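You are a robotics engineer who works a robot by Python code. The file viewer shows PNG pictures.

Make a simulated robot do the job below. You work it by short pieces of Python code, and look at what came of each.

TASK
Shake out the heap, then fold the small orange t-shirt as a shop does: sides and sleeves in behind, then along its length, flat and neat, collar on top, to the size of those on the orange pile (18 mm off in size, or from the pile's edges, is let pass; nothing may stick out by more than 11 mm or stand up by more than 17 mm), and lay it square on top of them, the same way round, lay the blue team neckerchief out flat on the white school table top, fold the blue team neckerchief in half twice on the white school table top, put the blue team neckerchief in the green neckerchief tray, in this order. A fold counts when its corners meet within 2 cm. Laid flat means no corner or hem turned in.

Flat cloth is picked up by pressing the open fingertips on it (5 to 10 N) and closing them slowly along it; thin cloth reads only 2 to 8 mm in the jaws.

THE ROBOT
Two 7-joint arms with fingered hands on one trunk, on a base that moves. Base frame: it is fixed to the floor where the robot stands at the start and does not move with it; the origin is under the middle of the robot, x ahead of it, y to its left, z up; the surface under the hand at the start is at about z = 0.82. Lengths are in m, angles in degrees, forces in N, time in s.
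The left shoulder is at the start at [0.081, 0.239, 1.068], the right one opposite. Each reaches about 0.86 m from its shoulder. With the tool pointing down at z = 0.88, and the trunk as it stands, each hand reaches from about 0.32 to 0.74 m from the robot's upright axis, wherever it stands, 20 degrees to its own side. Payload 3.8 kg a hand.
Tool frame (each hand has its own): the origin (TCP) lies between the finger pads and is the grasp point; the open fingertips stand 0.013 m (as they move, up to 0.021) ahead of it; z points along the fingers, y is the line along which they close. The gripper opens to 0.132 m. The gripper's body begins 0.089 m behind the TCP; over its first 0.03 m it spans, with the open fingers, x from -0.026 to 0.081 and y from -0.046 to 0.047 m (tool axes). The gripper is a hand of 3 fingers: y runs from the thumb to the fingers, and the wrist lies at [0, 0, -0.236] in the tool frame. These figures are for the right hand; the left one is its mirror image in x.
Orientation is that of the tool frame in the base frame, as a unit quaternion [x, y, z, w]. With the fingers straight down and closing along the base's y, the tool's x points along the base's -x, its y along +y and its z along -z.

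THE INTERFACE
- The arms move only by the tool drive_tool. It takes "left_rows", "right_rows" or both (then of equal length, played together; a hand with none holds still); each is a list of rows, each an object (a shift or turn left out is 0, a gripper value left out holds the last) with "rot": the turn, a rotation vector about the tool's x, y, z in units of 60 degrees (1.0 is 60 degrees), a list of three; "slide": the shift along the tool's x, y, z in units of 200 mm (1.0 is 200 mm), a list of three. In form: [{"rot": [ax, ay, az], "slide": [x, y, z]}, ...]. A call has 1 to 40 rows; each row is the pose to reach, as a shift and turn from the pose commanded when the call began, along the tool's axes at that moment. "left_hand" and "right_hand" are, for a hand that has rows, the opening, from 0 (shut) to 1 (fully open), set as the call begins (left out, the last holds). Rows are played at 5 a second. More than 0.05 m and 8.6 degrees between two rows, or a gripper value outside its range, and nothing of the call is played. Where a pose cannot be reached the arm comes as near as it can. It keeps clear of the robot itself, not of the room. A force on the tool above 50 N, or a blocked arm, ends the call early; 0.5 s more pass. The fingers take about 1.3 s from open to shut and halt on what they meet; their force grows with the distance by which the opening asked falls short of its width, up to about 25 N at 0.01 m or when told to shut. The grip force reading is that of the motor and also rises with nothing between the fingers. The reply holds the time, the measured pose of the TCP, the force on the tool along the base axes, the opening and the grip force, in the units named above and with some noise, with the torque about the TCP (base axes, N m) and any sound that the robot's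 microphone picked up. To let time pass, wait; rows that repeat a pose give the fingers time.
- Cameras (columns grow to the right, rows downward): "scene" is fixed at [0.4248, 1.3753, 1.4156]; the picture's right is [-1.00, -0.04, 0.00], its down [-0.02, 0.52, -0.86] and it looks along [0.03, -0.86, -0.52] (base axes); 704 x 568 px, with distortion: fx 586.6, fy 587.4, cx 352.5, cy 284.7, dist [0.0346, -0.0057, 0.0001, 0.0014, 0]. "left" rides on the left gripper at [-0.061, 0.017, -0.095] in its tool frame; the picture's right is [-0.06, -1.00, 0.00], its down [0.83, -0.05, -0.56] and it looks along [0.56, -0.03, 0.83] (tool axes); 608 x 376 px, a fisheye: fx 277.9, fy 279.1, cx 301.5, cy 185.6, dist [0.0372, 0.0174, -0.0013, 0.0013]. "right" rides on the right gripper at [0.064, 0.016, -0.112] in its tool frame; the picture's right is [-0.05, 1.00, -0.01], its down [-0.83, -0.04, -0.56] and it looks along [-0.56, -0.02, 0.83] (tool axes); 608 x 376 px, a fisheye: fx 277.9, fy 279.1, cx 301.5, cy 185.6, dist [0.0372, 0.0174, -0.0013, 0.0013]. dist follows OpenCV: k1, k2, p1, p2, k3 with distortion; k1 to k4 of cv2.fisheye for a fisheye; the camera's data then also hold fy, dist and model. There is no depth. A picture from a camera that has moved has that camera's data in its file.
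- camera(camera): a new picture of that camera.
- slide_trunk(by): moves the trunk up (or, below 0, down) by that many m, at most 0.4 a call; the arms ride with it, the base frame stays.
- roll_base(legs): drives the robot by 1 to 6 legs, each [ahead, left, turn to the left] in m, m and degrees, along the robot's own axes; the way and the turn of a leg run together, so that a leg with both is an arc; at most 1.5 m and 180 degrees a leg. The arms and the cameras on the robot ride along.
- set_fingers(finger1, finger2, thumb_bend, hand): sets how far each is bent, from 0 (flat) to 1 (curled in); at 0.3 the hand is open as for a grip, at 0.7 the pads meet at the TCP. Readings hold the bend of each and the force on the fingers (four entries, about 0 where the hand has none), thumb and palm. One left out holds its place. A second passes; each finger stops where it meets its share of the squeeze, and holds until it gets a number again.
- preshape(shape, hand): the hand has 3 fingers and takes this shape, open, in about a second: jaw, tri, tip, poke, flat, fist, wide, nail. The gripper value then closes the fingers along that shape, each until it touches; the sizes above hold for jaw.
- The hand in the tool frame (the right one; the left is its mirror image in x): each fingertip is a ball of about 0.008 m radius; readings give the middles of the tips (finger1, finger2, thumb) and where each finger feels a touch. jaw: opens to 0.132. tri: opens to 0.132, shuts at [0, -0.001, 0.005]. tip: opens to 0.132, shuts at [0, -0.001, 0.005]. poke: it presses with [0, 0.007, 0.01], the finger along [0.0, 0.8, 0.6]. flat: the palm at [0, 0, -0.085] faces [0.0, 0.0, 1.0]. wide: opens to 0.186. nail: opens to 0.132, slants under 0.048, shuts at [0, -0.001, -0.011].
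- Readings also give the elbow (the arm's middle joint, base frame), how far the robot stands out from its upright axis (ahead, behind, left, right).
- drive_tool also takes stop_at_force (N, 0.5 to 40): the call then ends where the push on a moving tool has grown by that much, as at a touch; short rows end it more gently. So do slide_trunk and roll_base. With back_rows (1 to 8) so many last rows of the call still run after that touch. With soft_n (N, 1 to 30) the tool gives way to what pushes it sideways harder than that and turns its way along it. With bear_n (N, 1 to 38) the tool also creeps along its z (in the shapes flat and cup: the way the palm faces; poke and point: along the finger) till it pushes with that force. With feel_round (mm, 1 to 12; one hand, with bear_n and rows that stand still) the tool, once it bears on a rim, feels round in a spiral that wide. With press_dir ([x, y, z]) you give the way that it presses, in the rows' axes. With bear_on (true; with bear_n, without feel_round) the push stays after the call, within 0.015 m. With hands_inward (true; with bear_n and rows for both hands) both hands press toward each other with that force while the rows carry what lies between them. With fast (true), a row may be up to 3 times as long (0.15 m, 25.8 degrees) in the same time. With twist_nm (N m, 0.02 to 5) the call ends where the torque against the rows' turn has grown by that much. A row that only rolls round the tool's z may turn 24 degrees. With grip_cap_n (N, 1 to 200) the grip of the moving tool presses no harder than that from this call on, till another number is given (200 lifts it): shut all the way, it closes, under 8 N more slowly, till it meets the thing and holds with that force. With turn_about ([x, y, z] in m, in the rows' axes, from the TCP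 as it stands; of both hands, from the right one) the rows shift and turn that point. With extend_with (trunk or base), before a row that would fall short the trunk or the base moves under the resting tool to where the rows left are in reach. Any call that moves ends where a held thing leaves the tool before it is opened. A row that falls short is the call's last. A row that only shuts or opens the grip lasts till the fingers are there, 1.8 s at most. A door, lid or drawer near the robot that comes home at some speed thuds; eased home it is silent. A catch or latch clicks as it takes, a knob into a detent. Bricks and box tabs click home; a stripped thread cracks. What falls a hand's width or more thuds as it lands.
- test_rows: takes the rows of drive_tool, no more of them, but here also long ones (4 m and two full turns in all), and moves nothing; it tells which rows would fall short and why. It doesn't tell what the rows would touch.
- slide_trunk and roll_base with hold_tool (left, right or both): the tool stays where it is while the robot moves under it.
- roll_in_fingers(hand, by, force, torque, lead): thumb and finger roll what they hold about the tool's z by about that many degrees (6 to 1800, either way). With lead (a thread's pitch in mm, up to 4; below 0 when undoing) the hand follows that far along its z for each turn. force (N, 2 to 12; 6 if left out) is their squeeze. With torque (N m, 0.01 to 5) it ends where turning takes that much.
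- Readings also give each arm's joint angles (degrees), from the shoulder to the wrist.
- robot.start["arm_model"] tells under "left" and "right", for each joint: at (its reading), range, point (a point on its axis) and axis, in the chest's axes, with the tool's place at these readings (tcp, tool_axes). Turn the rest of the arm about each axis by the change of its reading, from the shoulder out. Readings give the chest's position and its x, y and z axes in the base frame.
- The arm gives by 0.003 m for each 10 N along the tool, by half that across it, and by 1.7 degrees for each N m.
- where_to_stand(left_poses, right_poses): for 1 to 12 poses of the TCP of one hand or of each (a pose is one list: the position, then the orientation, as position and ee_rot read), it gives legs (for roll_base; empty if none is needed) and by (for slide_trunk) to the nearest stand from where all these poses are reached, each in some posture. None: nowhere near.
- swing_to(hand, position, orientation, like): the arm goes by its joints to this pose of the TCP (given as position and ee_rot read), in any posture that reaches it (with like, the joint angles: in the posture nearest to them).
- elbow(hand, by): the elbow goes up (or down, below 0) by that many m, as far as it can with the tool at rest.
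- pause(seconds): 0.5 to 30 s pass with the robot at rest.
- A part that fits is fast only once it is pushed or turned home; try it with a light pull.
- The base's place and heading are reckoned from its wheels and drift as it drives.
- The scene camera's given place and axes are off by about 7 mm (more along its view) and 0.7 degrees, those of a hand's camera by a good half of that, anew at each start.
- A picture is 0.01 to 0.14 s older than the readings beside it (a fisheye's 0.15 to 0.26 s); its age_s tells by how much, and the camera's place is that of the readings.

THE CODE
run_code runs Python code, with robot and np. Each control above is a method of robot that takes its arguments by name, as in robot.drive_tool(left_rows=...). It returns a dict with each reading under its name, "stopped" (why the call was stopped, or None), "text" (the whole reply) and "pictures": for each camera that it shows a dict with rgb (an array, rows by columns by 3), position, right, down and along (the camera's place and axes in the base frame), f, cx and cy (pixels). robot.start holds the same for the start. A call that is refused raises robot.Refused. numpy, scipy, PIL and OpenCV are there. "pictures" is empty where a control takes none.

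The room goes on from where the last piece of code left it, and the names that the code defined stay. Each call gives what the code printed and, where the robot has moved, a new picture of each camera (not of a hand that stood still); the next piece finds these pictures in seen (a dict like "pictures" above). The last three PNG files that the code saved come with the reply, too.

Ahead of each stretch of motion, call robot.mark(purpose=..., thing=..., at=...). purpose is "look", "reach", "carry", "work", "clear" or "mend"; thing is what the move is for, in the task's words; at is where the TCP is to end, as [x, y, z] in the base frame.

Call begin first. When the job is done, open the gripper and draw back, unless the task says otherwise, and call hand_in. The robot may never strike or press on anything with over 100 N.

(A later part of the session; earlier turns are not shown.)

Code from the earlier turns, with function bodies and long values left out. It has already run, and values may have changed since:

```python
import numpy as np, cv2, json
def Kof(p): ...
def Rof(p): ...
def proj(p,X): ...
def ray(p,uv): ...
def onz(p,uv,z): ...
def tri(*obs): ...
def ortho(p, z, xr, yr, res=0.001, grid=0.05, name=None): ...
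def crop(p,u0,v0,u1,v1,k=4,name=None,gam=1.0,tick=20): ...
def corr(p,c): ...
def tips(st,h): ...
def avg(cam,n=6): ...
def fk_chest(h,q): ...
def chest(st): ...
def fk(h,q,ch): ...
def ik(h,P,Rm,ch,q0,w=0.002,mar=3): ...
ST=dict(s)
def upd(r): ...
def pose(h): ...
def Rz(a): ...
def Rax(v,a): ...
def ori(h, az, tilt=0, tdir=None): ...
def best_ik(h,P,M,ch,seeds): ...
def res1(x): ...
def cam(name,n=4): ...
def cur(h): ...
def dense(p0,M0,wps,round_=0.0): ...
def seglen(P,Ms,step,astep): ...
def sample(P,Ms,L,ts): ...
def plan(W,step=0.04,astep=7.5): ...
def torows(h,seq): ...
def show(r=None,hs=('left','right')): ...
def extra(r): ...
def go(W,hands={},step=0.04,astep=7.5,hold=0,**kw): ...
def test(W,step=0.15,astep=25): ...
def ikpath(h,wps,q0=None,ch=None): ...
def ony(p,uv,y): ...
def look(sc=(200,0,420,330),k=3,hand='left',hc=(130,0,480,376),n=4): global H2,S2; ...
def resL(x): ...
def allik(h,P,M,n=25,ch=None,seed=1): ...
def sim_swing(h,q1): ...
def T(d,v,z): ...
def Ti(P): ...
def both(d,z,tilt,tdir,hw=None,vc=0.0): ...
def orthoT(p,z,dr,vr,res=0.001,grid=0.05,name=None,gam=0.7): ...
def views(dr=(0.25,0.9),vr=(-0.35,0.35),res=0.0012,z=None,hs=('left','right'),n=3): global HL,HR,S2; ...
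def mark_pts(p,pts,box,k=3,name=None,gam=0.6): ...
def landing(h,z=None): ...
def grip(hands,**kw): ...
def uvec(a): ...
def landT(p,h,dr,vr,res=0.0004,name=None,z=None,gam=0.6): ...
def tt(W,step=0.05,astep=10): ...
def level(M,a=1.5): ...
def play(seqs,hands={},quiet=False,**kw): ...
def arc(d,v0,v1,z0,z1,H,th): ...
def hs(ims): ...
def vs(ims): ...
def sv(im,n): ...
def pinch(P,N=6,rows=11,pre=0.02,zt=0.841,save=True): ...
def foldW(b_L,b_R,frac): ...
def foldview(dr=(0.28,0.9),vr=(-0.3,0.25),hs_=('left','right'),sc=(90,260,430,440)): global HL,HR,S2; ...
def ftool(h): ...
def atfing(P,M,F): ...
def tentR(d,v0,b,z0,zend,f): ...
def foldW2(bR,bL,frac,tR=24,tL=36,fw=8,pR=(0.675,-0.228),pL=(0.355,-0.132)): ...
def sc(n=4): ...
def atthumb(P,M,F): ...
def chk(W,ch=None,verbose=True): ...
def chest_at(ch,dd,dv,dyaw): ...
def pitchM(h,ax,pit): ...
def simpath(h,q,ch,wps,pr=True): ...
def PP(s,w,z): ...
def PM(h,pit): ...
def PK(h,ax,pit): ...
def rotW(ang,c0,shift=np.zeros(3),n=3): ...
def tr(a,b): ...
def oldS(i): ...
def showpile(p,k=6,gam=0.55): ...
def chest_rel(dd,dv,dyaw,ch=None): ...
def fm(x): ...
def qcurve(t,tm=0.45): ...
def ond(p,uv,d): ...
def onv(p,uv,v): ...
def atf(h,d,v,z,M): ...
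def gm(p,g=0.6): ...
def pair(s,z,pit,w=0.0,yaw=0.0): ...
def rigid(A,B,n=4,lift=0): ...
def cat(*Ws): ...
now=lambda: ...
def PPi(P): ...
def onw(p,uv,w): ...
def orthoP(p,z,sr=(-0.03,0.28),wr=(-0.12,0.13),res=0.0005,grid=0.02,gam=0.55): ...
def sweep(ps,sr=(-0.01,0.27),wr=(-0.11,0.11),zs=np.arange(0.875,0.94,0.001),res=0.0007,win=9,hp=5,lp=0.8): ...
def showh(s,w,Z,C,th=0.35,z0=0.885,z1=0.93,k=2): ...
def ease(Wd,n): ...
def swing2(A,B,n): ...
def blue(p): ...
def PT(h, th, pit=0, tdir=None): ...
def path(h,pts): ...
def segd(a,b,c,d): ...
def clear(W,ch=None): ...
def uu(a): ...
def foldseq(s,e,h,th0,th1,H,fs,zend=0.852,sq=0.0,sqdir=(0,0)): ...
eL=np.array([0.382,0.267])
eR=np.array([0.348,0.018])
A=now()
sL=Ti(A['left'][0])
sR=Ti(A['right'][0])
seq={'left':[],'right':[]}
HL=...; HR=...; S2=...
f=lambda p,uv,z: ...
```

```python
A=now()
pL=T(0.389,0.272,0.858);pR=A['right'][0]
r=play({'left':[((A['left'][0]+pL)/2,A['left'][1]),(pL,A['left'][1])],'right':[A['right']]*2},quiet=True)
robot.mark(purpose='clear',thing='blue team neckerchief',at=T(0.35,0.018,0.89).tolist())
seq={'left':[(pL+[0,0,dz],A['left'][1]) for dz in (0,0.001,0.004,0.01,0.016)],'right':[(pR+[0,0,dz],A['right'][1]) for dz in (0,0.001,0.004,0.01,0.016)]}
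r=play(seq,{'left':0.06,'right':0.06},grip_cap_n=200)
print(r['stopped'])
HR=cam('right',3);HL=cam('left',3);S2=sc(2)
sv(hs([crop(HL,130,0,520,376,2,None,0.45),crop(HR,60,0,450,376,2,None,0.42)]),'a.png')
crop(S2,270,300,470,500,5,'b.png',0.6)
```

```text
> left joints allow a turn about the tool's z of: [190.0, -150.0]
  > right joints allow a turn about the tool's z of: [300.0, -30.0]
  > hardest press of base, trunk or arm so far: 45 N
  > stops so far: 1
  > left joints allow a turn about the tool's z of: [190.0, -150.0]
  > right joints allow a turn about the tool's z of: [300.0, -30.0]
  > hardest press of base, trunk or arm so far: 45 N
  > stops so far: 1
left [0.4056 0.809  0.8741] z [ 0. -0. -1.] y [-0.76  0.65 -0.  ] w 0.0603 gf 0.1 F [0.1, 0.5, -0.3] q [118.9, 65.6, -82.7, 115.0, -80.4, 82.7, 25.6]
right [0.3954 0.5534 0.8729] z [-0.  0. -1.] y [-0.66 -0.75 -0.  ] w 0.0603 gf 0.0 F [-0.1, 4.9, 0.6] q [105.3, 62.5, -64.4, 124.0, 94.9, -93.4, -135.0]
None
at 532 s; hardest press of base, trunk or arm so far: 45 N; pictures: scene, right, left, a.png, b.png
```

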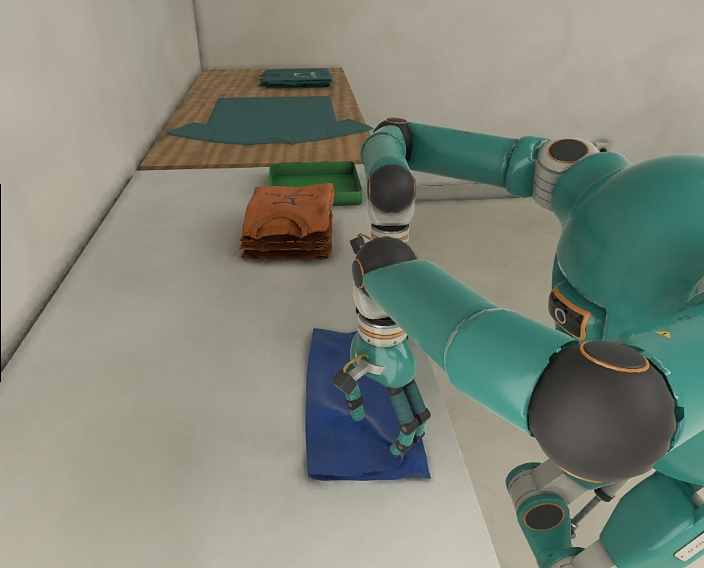

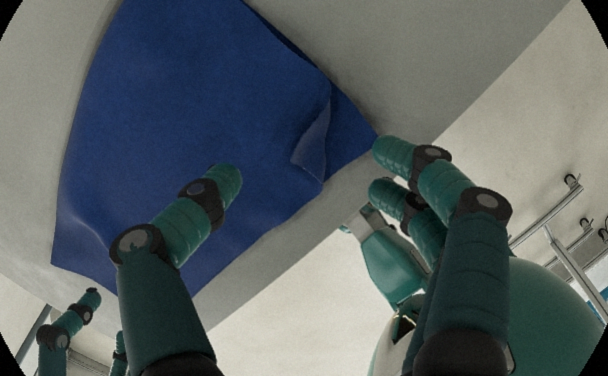

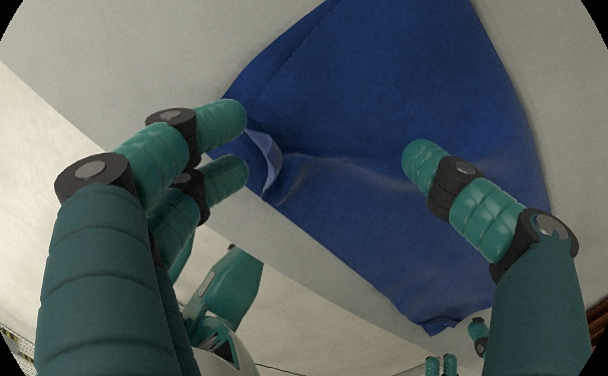

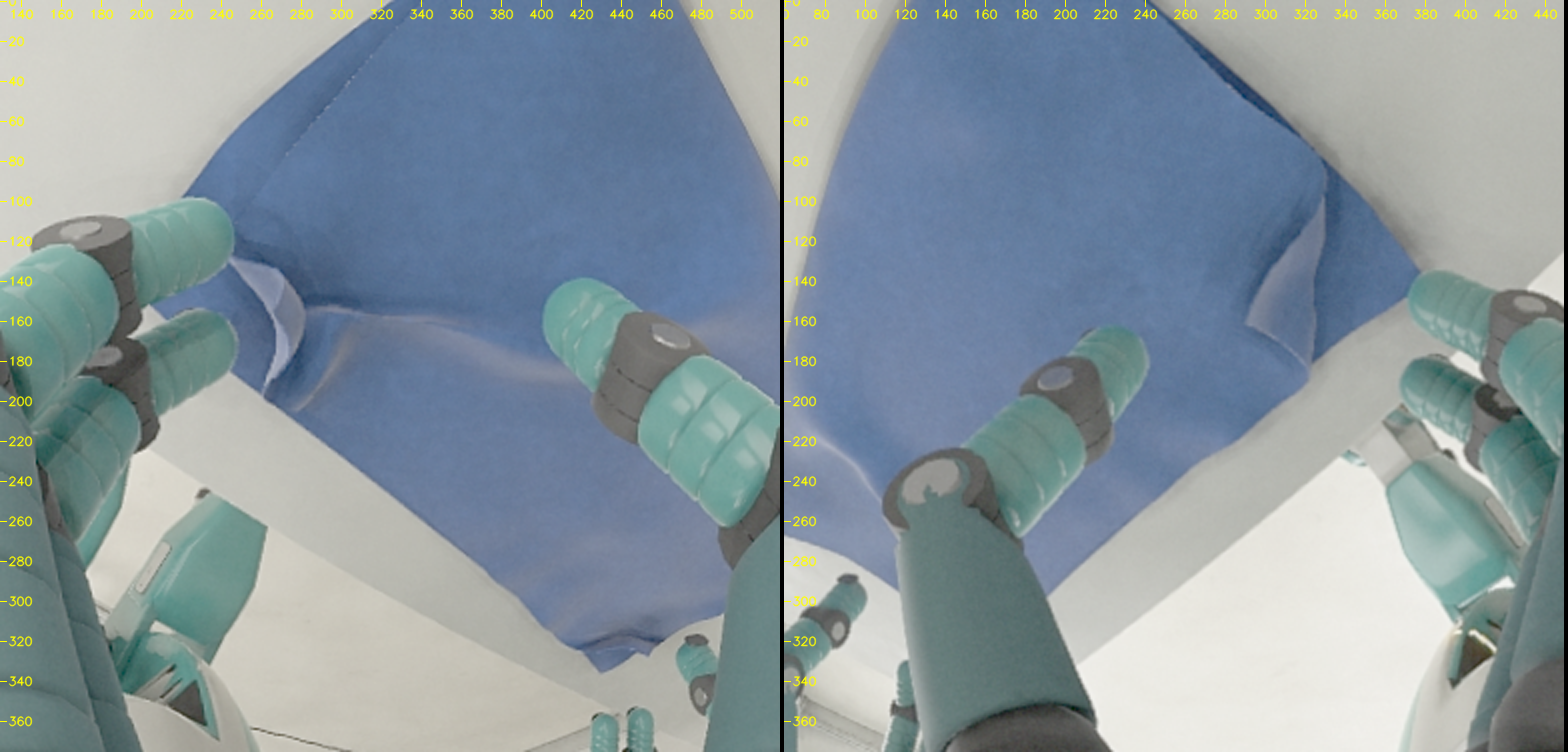

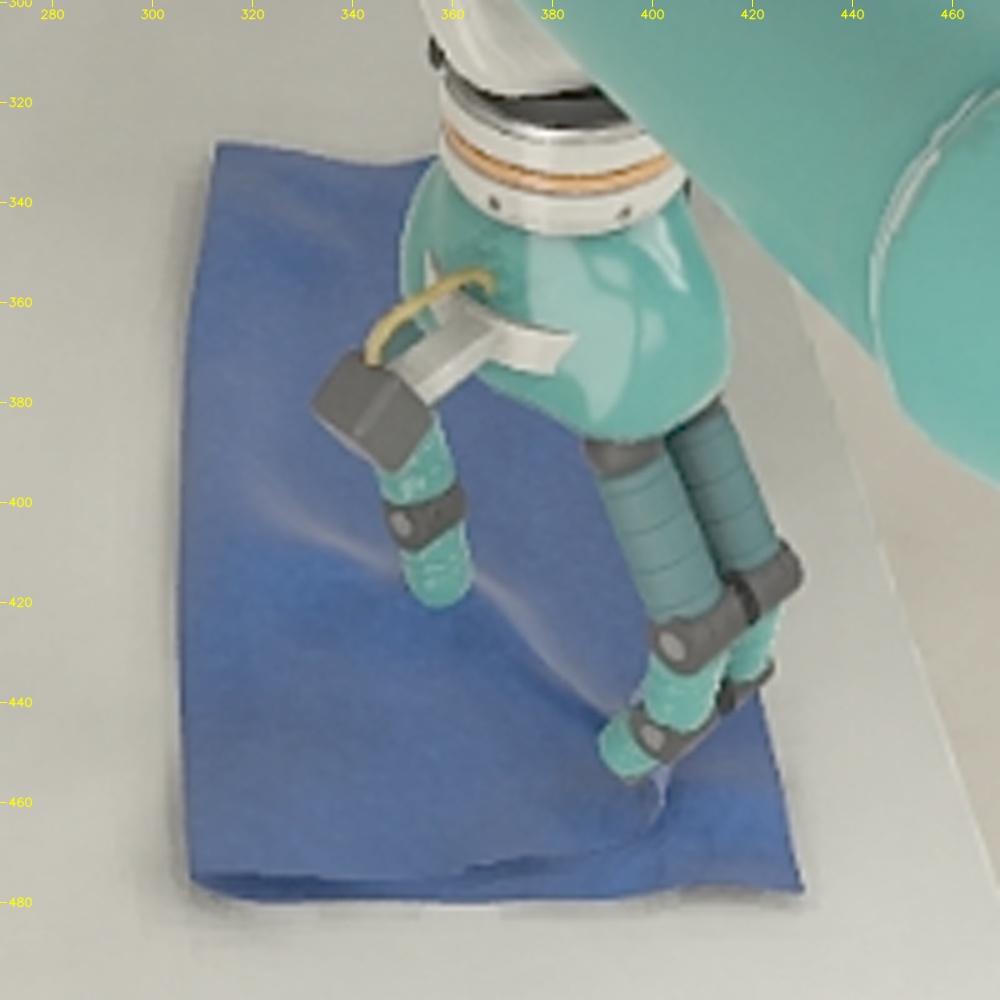

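```python
a=orthoT(HL,0.828,(0.30,0.44),(0.20,0.34),0.00018,0.02,gam=0.45);b=orthoT(HR,0.828,(0.28,0.42),(-0.04,0.10),0.00018,0.02,gam=0.42)
sv(hs([a,b]),'a.png')
sv(hs([crop(HL,190,80,330,220,6,None,0.42,10),crop(HR,260,60,400,200,6,None,0.4,10)]),'b.png')
for h,p in (('left',HL),('right',HR)): print(Ti(pose(h)[0]),[np.round(proj(p,t)) for t in tips(ST,h)],Ti(p['position']))
sv(hs([crop(HL,400,300,500,376,8,None,0.45,10),crop(S2,370,420,440,496,8,None,0.5,10)]),'c.png')
```

```text
[0.3888 0.2714 0.8741] [array([[224., 119.]]), array([[229., 175.]]), array([[421., 160.]])] [0.4173 0.3118 0.9641]
[0.3475 0.019  0.8729] [array([[380., 148.]]), array([[374., 190.]]), array([[215., 177.]])] [ 0.3893 -0.0352  0.9795]
at 532 s; hardest press of base, trunk or arm so far: 45 N; pictures: a.png, b.png, c.png
```

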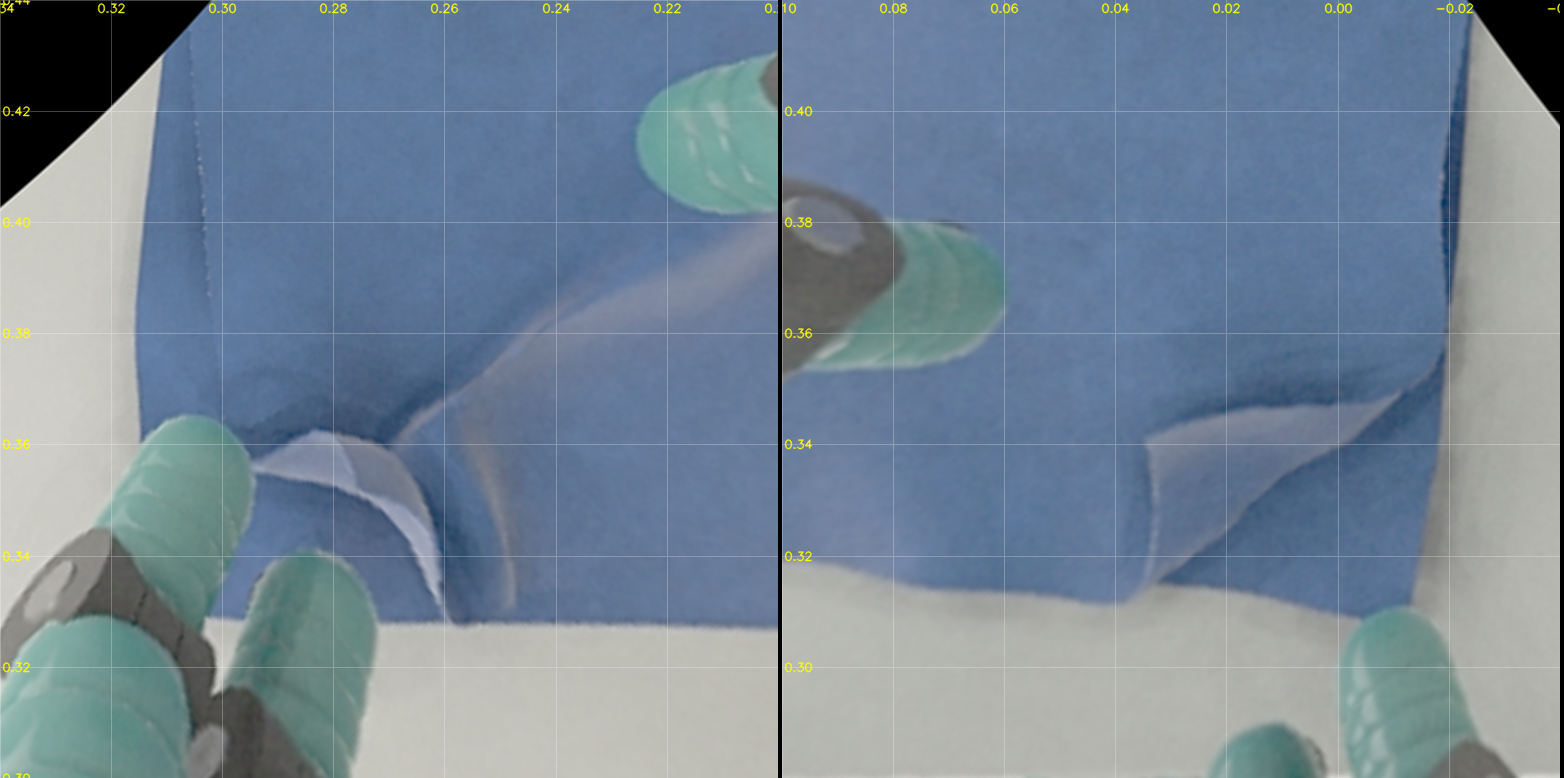

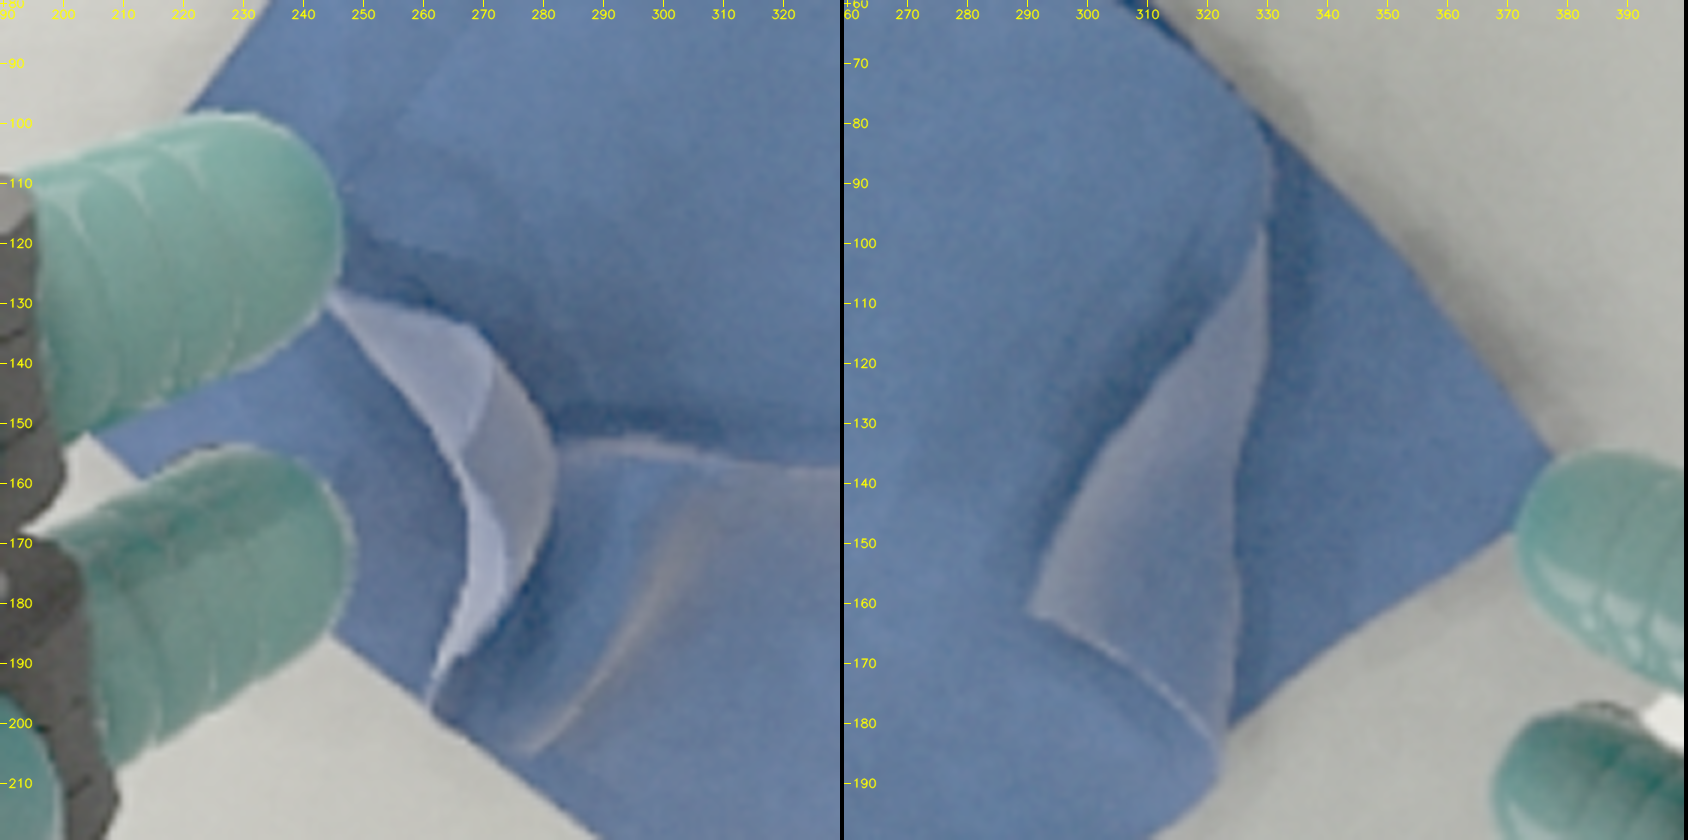

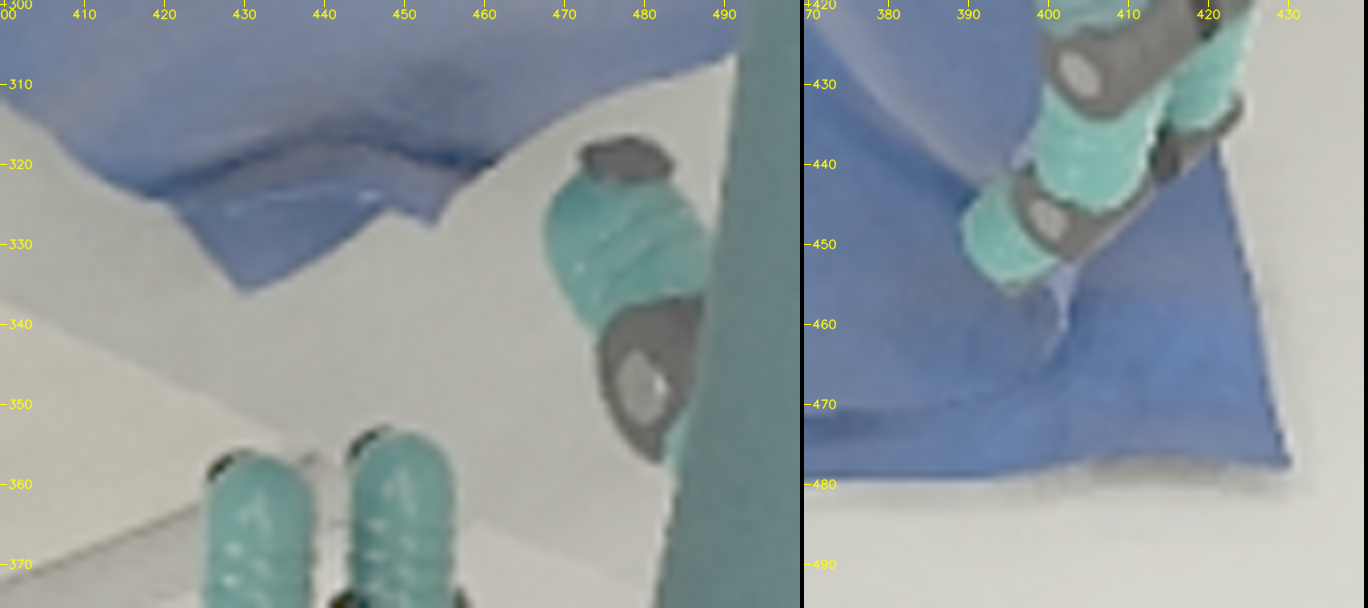

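```python
X,e=tri((HR,(290,162)),(HL,(454,328)));print(Ti(X),e)
print(ST['left_fingertips'],ST['right_fingertips'],ST['left_bend'])
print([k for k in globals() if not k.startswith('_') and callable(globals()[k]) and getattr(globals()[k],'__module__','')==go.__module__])
sv(hs([crop(HR,20,230,200,376,5,None,0.45,10)]),'c.png')
```

```text
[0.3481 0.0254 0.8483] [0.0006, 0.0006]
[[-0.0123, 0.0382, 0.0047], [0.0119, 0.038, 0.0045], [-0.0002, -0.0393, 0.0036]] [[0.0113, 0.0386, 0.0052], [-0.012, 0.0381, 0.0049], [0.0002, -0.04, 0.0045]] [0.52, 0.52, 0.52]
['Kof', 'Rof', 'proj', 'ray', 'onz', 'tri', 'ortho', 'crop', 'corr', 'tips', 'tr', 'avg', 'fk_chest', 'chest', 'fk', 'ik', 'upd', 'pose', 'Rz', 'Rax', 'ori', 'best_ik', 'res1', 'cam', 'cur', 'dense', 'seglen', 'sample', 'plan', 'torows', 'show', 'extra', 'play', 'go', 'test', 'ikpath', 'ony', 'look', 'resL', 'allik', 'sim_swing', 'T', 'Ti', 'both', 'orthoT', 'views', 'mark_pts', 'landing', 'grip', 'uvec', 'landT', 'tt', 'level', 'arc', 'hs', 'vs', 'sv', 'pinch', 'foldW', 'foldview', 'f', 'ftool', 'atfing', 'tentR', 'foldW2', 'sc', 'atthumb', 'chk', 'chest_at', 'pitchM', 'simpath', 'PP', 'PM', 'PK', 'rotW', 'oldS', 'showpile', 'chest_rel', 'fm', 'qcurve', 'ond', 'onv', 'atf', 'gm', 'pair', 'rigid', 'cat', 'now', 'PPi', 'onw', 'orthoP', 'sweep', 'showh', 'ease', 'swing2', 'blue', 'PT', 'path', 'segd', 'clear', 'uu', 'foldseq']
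at 532 s; hardest press of base, trunk or arm so far: 45 N; pictures: c.png
```

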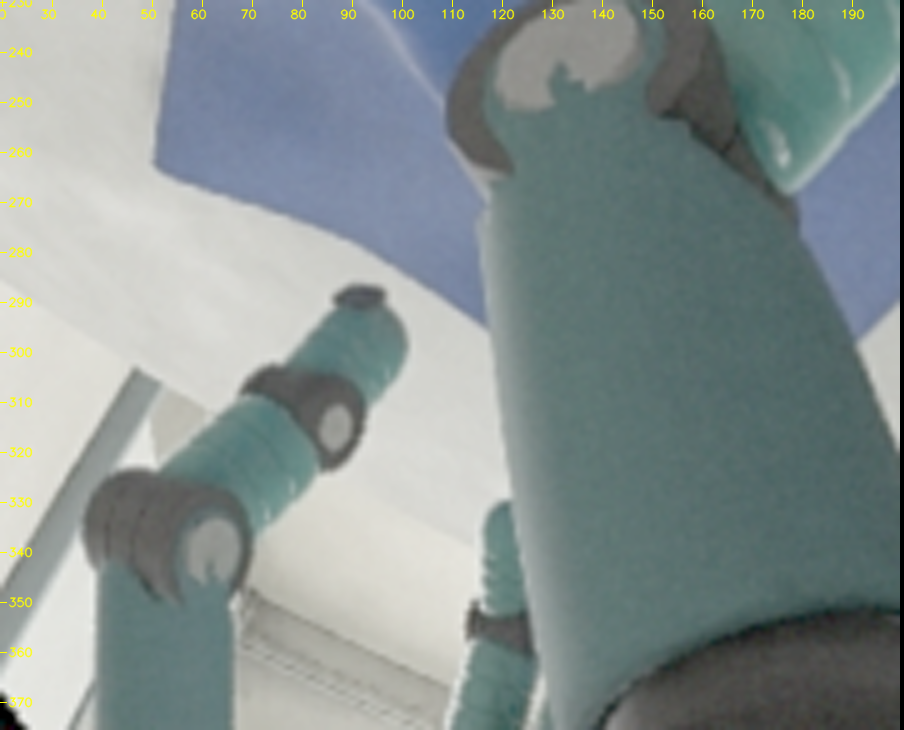

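```python
gR=np.array([0.3866,0.0565]);gL=np.array([0.374,0.2196])
ML_=level(PT('left',-65),1.1);MR_=level(PT('right',41),1.2)
W={'left':[(T(*gL,0.868),ML_),(T(*gL,0.842),ML_)],'right':[(T(*gR,0.872),MR_),(T(*gR,0.845),MR_)]}
if chk(W):
    robot.mark(purpose='mend',thing='blue team neckerchief',at=T(*gR,0.84).tolist())
    r=go(W,{'left':0.04,'right':0.04},step=0.018,quiet=True)
    r=play({h:[cur(h)]*5 for h in W},bear_n=5)
    HR=cam('right',2);HL=cam('left',2)
    sv(hs([crop(HL,130,40,450,280,3,None,0.45),crop(HR,180,40,500,280,3,None,0.42)])[:,:1890],'a.png')
    for h in W: print(ST[h+'_bend'],ST[h+'_finger forces'],ST[h+'_moment'])
```

```text
left ok margins [ 50.  79.  63.  29.  80.  31. 150.] q4max 115 |q6|min 82 elbow zmin 1.125 err 0.0 end [118.  56. -84. 114. -84.  82.  17.]
right ok margins [62. 76. 79. 26. 70. 20. 34.] q4max 118 |q6|min 93 elbow zmin 1.070 err 0.0 end [ 106.   53.  -68.  112.   91.  -93. -138.]
  > left joints allow a turn about the tool's z of: [180.0, -150.0]
  > right joints allow a turn about the tool's z of: [310.0, -30.0]
  > hardest press of base, trunk or arm so far: 45 N
  > stops so far: 1
  > left joints allow a turn about the tool's z of: [180.0, -150.0]
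  > right joints allow a turn about the tool's z of: [310.0, -30.0]
  > hardest press of base, trunk or arm so far: 45 N
  > stops so far: 1
left [0.3975 0.7549 0.8362] z [-0.01  0.01 -1.  ] y [-0.53  0.85  0.02] w 0.0399 gf 0.1 F [1.1, 1.3, 4.1] q [117.7, 55.6, -84.9, 114.0, -84.5, 80.6, 17.2]
right [0.4302 0.5948 0.8384] z [-0.01 -0.01 -1.  ] y [-0.67 -0.74  0.02] w 0.0389 gf 0.1 F [0.4, 4.2, 4.7] q [104.8, 53.0, -68.1, 111.6, 89.8, -93.0, -137.6]
[0.58, 0.58, 0.58] [0.0, 0.0, 0.0, 0.0, 0.0, 0.0] [-0.17, -0.03, 0.01]
[0.58, 0.58, 0.58] [0.0, 0.0, 0.0, 0.0, 0.0, 0.1] [-0.68, 0.02, -0.05]
at 534 s; hardest press of base, trunk or arm so far: 45 N; pictures: scene, right, left, a.png
```

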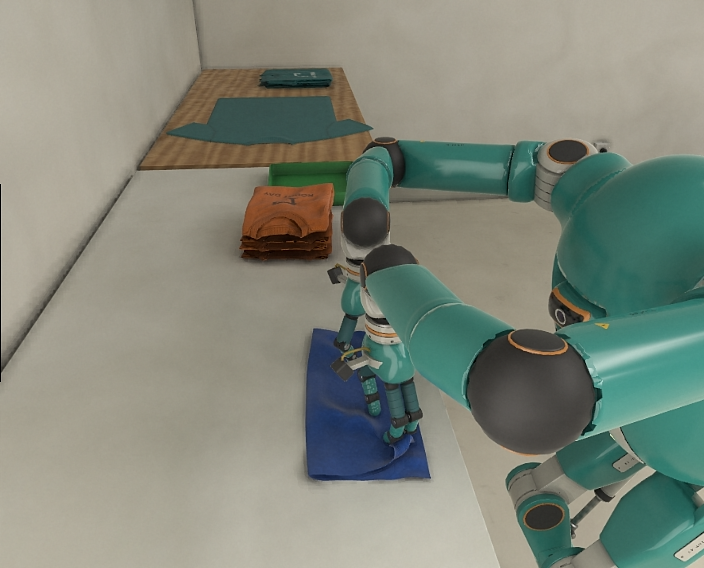

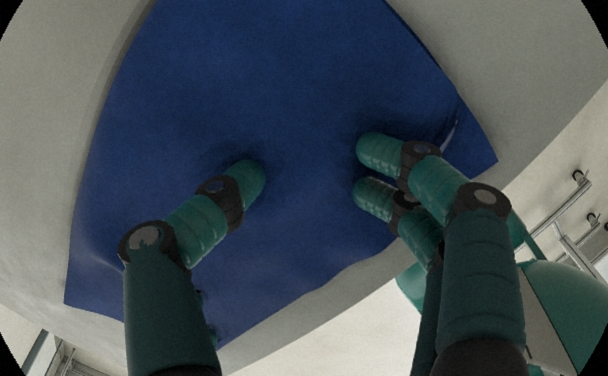

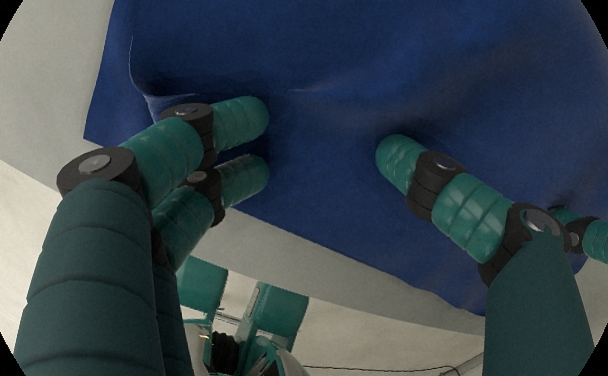

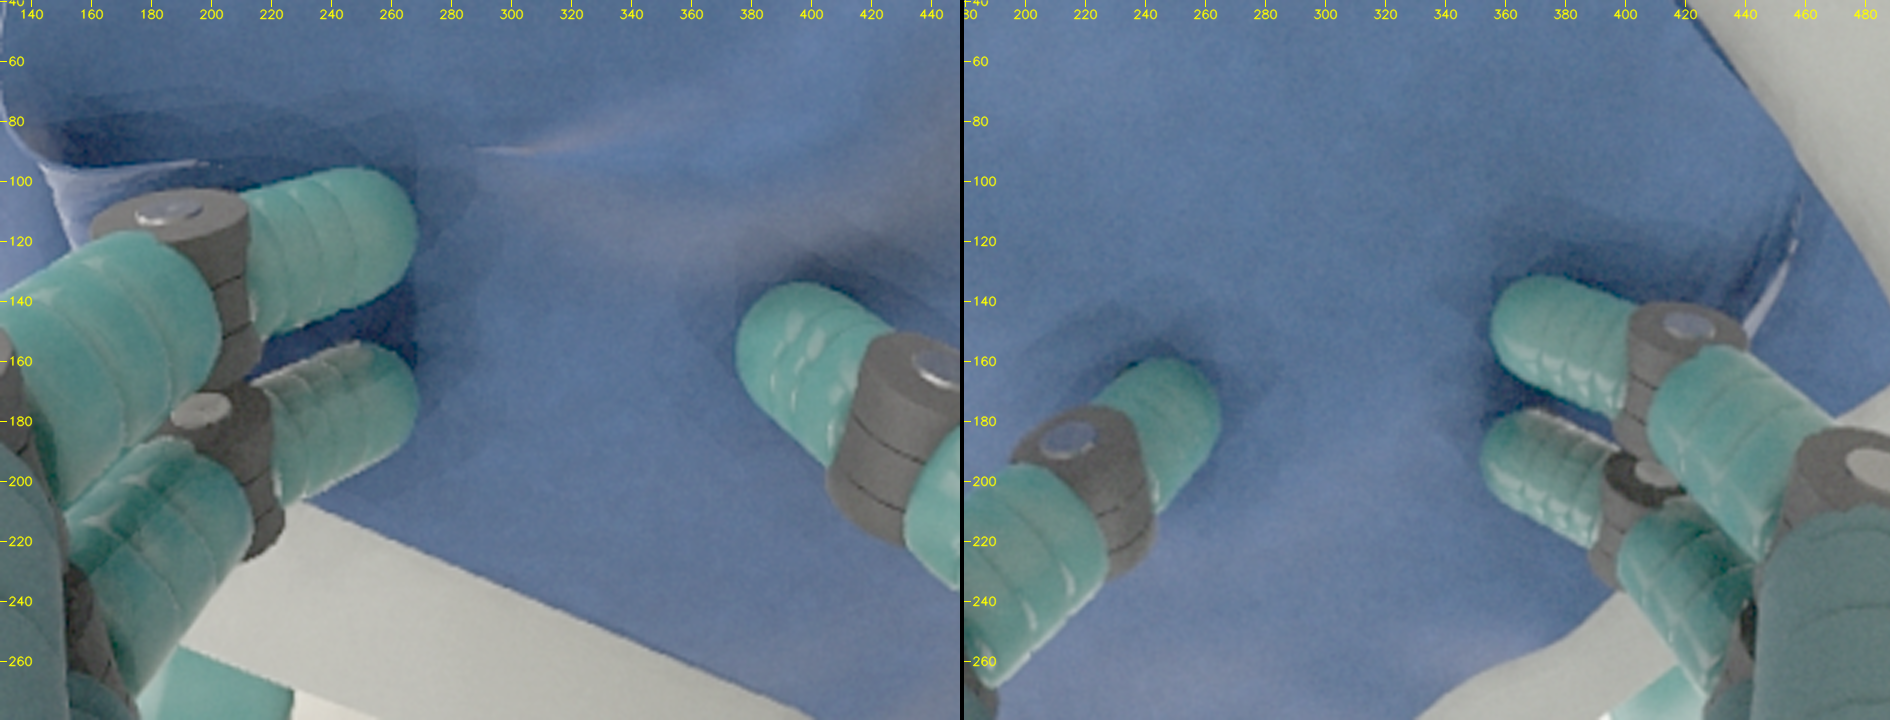

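```python
robot.mark(purpose='mend',thing='blue team neckerchief',at=pose('right')[0].tolist())
r=upd(robot.set_fingers(finger1=0.26,finger2=0.26,hand='right'))
r=upd(robot.set_fingers(finger1=0.26,finger2=0.26,hand='left'))
HR=cam('right',2);HL=cam('left',2);S2=sc(2)
sv(hs([crop(HL,20,20,420,280,2,None,0.45),crop(HR,200,20,600,280,2,None,0.42)]),'a.png')
crop(S2,290,380,450,500,6,'b.png',0.6)
for h in W: print(ST[h+'_fingertips'],ST[h+'_finger forces'],ST[h+'_ft_force'])
```

```text
[[-0.0117, 0.0668, 0.0062], [0.0125, 0.0673, 0.0062], [-0.0007, -0.0291, 0.0044]] [0.1, 0.0, 0.0, 0.0, 0.0, 0.0] [0.6, -0.5, 3.9]
[[0.0113, 0.0787, 0.0036], [-0.0117, 0.0781, 0.0042], [0.0006, -0.03, 0.0043]] [0.0, 0.0, 0.1, 0.1, 0.0, 0.0] [0.2, 5.2, 5.0]
at 537 s; hardest press of base, trunk or arm so far: 45 N; pictures: scene, right, left, a.png, b.png
```

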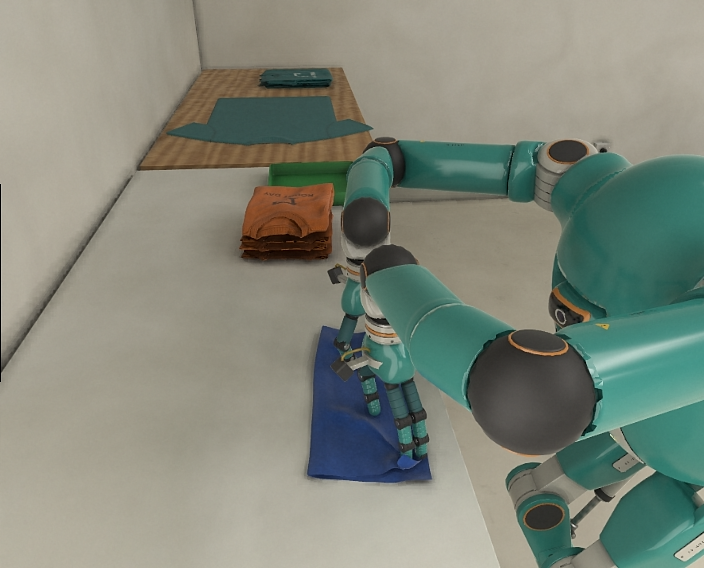

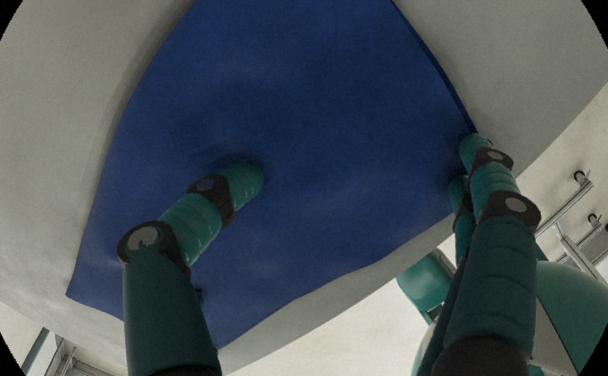

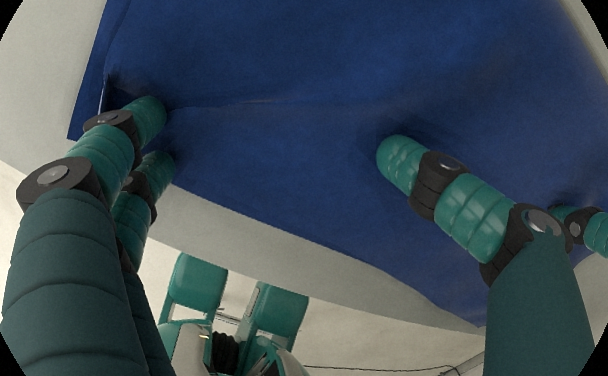

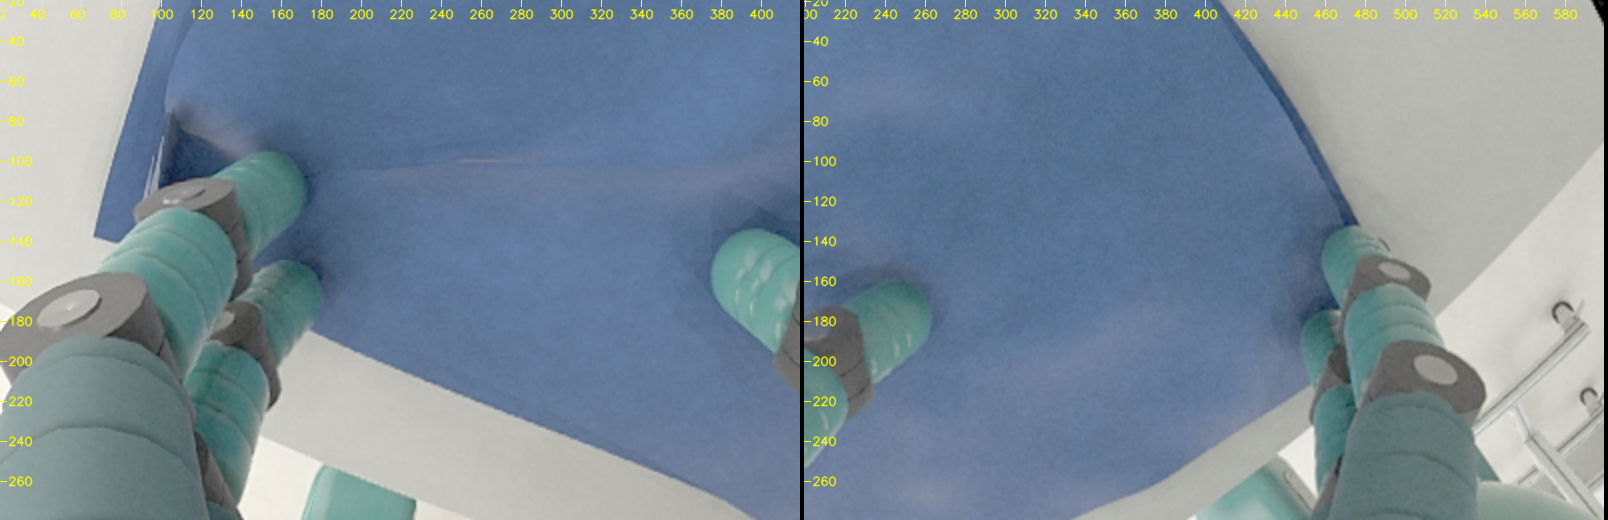

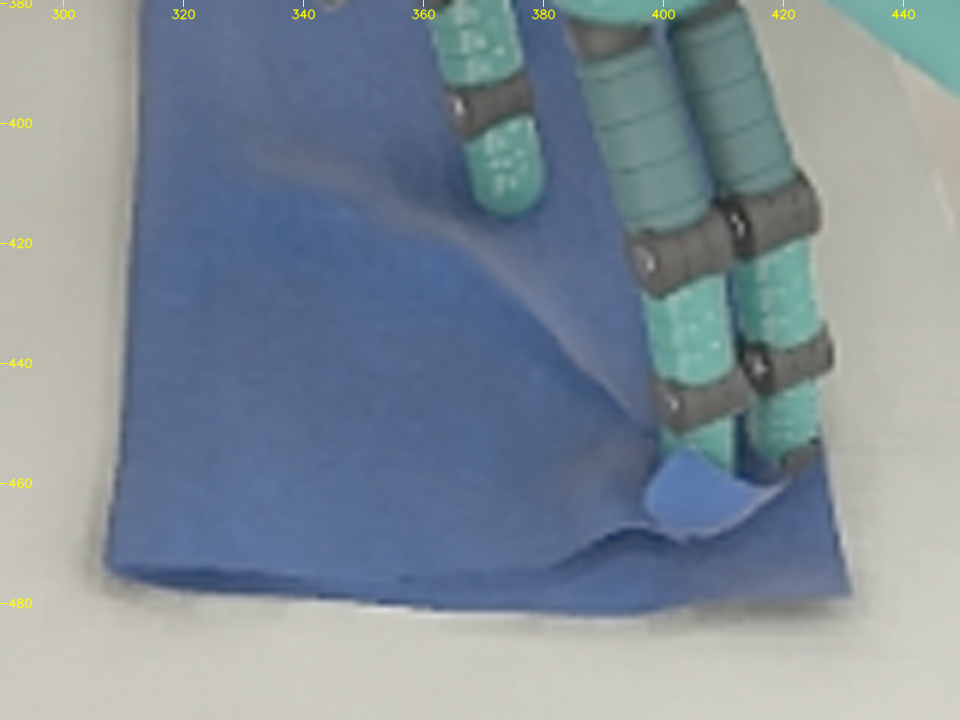

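```python
print(ST['left_bend'],ST['right_bend'])
r=upd(robot.set_fingers(finger1=0.19,finger2=0.19,hand='left'))
HR=cam('right',2);HL=cam('left',2);S2=sc(2)
sv(hs([crop(HL,20,20,420,280,2,None,0.45),crop(HR,200,20,600,280,2,None,0.42)]),'a.png')
crop(S2,290,380,450,500,6,'b.png',0.6)
for h in W: print(ST[h+'_bend'],ST[h+'_fingertips'],ST[h+'_finger forces'],ST[h+'_ft_force'])
```

```text
[0.34, 0.34, 0.58] [0.26, 0.26, 0.44]
[0.19, 0.19, 0.43] [[-0.0122, 0.0855, -0.0001], [0.0117, 0.0859, -0.0011], [-0.0005, -0.0306, 0.0051]] [0.0, 0.1, 0.0, 0.0, 0.1, 0.0] [0.6, -1.0, 4.2]
[0.26, 0.26, 0.44] [[0.0113, 0.0787, 0.0036], [-0.0117, 0.0781, 0.0042], [0.0006, -0.03, 0.0043]] [0.1, 0.0, 0.1, 0.0, 0.0, 0.0] [0.1, 5.8, 4.8]
at 538 s; hardest press of base, trunk or arm so far: 45 N; pictures: scene, left, a.png, b.png
```

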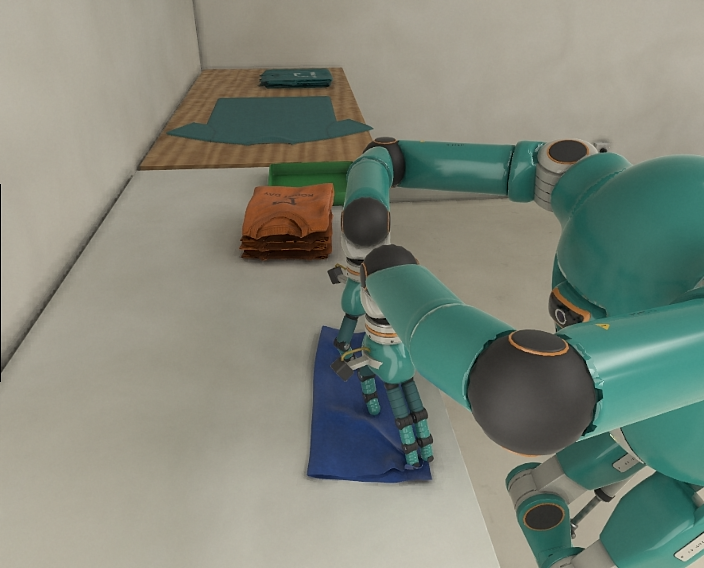

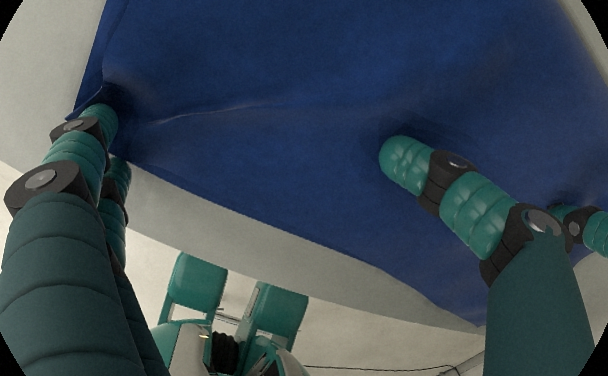

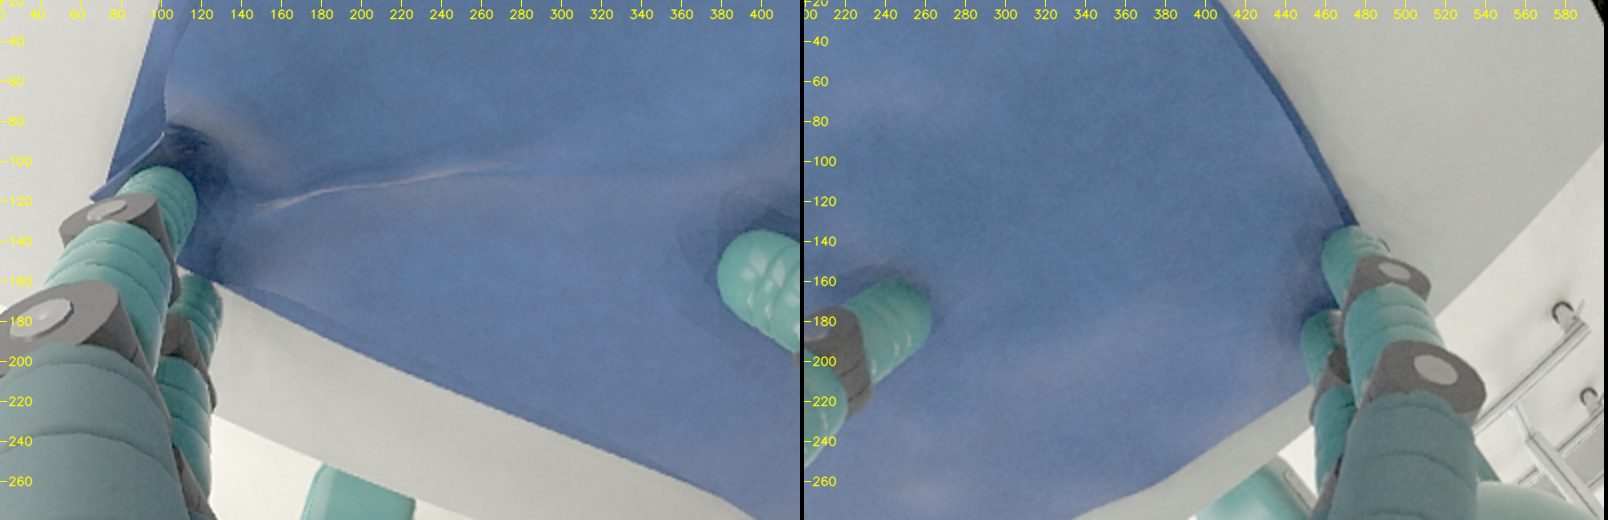

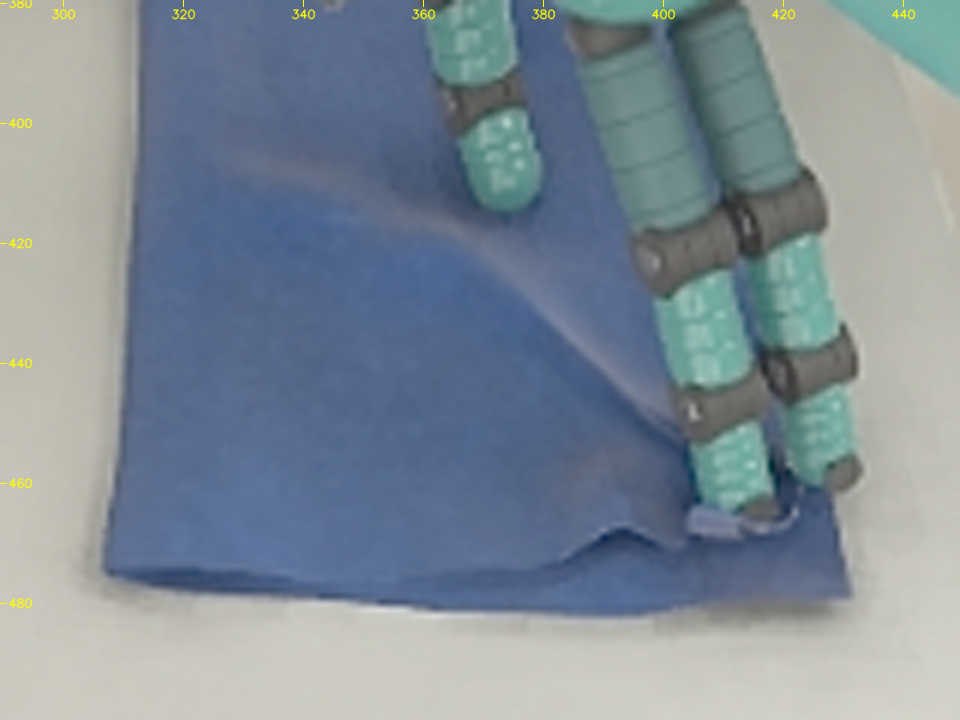

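```python
p,M=pose('left');th=np.array(ST['left_fingertips'][2]);P=p+M@th
seq=[]
for a in (1.2,2.4,3.3,3.6,3.6):
    M2=M@Rax([1,0,0],a);seq.append((P-M2@th,M2))
print((seq[-1][0]+seq[-1][1]@np.array(ST['left_fingertips'][0]))[2],P[2])
r=play({'left':seq},bear_n=6,quiet=True)
a=crop(sc(2),370,420,450,500,6,None,0.6)
A=now()
robot.mark(purpose='clear',thing='blue team neckerchief',at=(A['right'][0]+[0,0,0.05]).tolist())
r=play({h:[(A[h][0]+[0,0,dz],A[h][1]) for dz in (0.006,0.02,0.04,0.05)] for h in A})
HR=cam('right',3);HL=cam('left',3);S2=sc(3)
sv(hs([a,crop(S2,290,420,450,500,6,None,0.6)]),'b.png')
sv(hs([orthoT(HL,0.828,(0.28,0.44),(0.19,0.35),0.0002,0.02,gam=0.45),orthoT(HR,0.828,(0.26,0.42),(-0.05,0.11),0.0002,0.02,gam=0.42)]),'a.png')
```

```text
0.8302757371934762 0.830913378718603
  > left joints allow a turn about the tool's z of: [180.0, -150.0]
  > hardest press of base, trunk or arm so far: 45 N
  > stops so far: 1
  > left joints allow a turn about the tool's z of: [190.0, -150.0]
  > right joints allow a turn about the tool's z of: [310.0, -30.0]
  > hardest press of base, trunk or arm so far: 45 N
  > stops so far: 1
  > stopped in row 3 (left hand): the held thing left the tool; the commanded pose is now the measured one
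STOPPED: stopped in row 3 (left hand): the held thing left the tool; the commanded pose is now the measured one
left [0.3976 0.7561 0.846 ] z [ 0.02 -0.03 -1.  ] y [-0.53  0.85 -0.04] w 0.1004 gf 0.2 F [0.3, 0.9, 0.0] q [117.1, 58.3, -82.9, 116.4, -84.9, 79.1, 17.0]
right [0.4301 0.5954 0.8501] z [-0.02 -0.02 -1.  ] y [-0.67 -0.74  0.02] w 0.0932 gf 0.2 F [-0.1, 4.1, 0.8] q [105.6, 53.0, -66.9, 111.6, 91.1, -94.4, -137.5]
at 541 s; hardest press of base, trunk or arm so far: 45 N; pictures: scene, right, left, b.png, a.png
```

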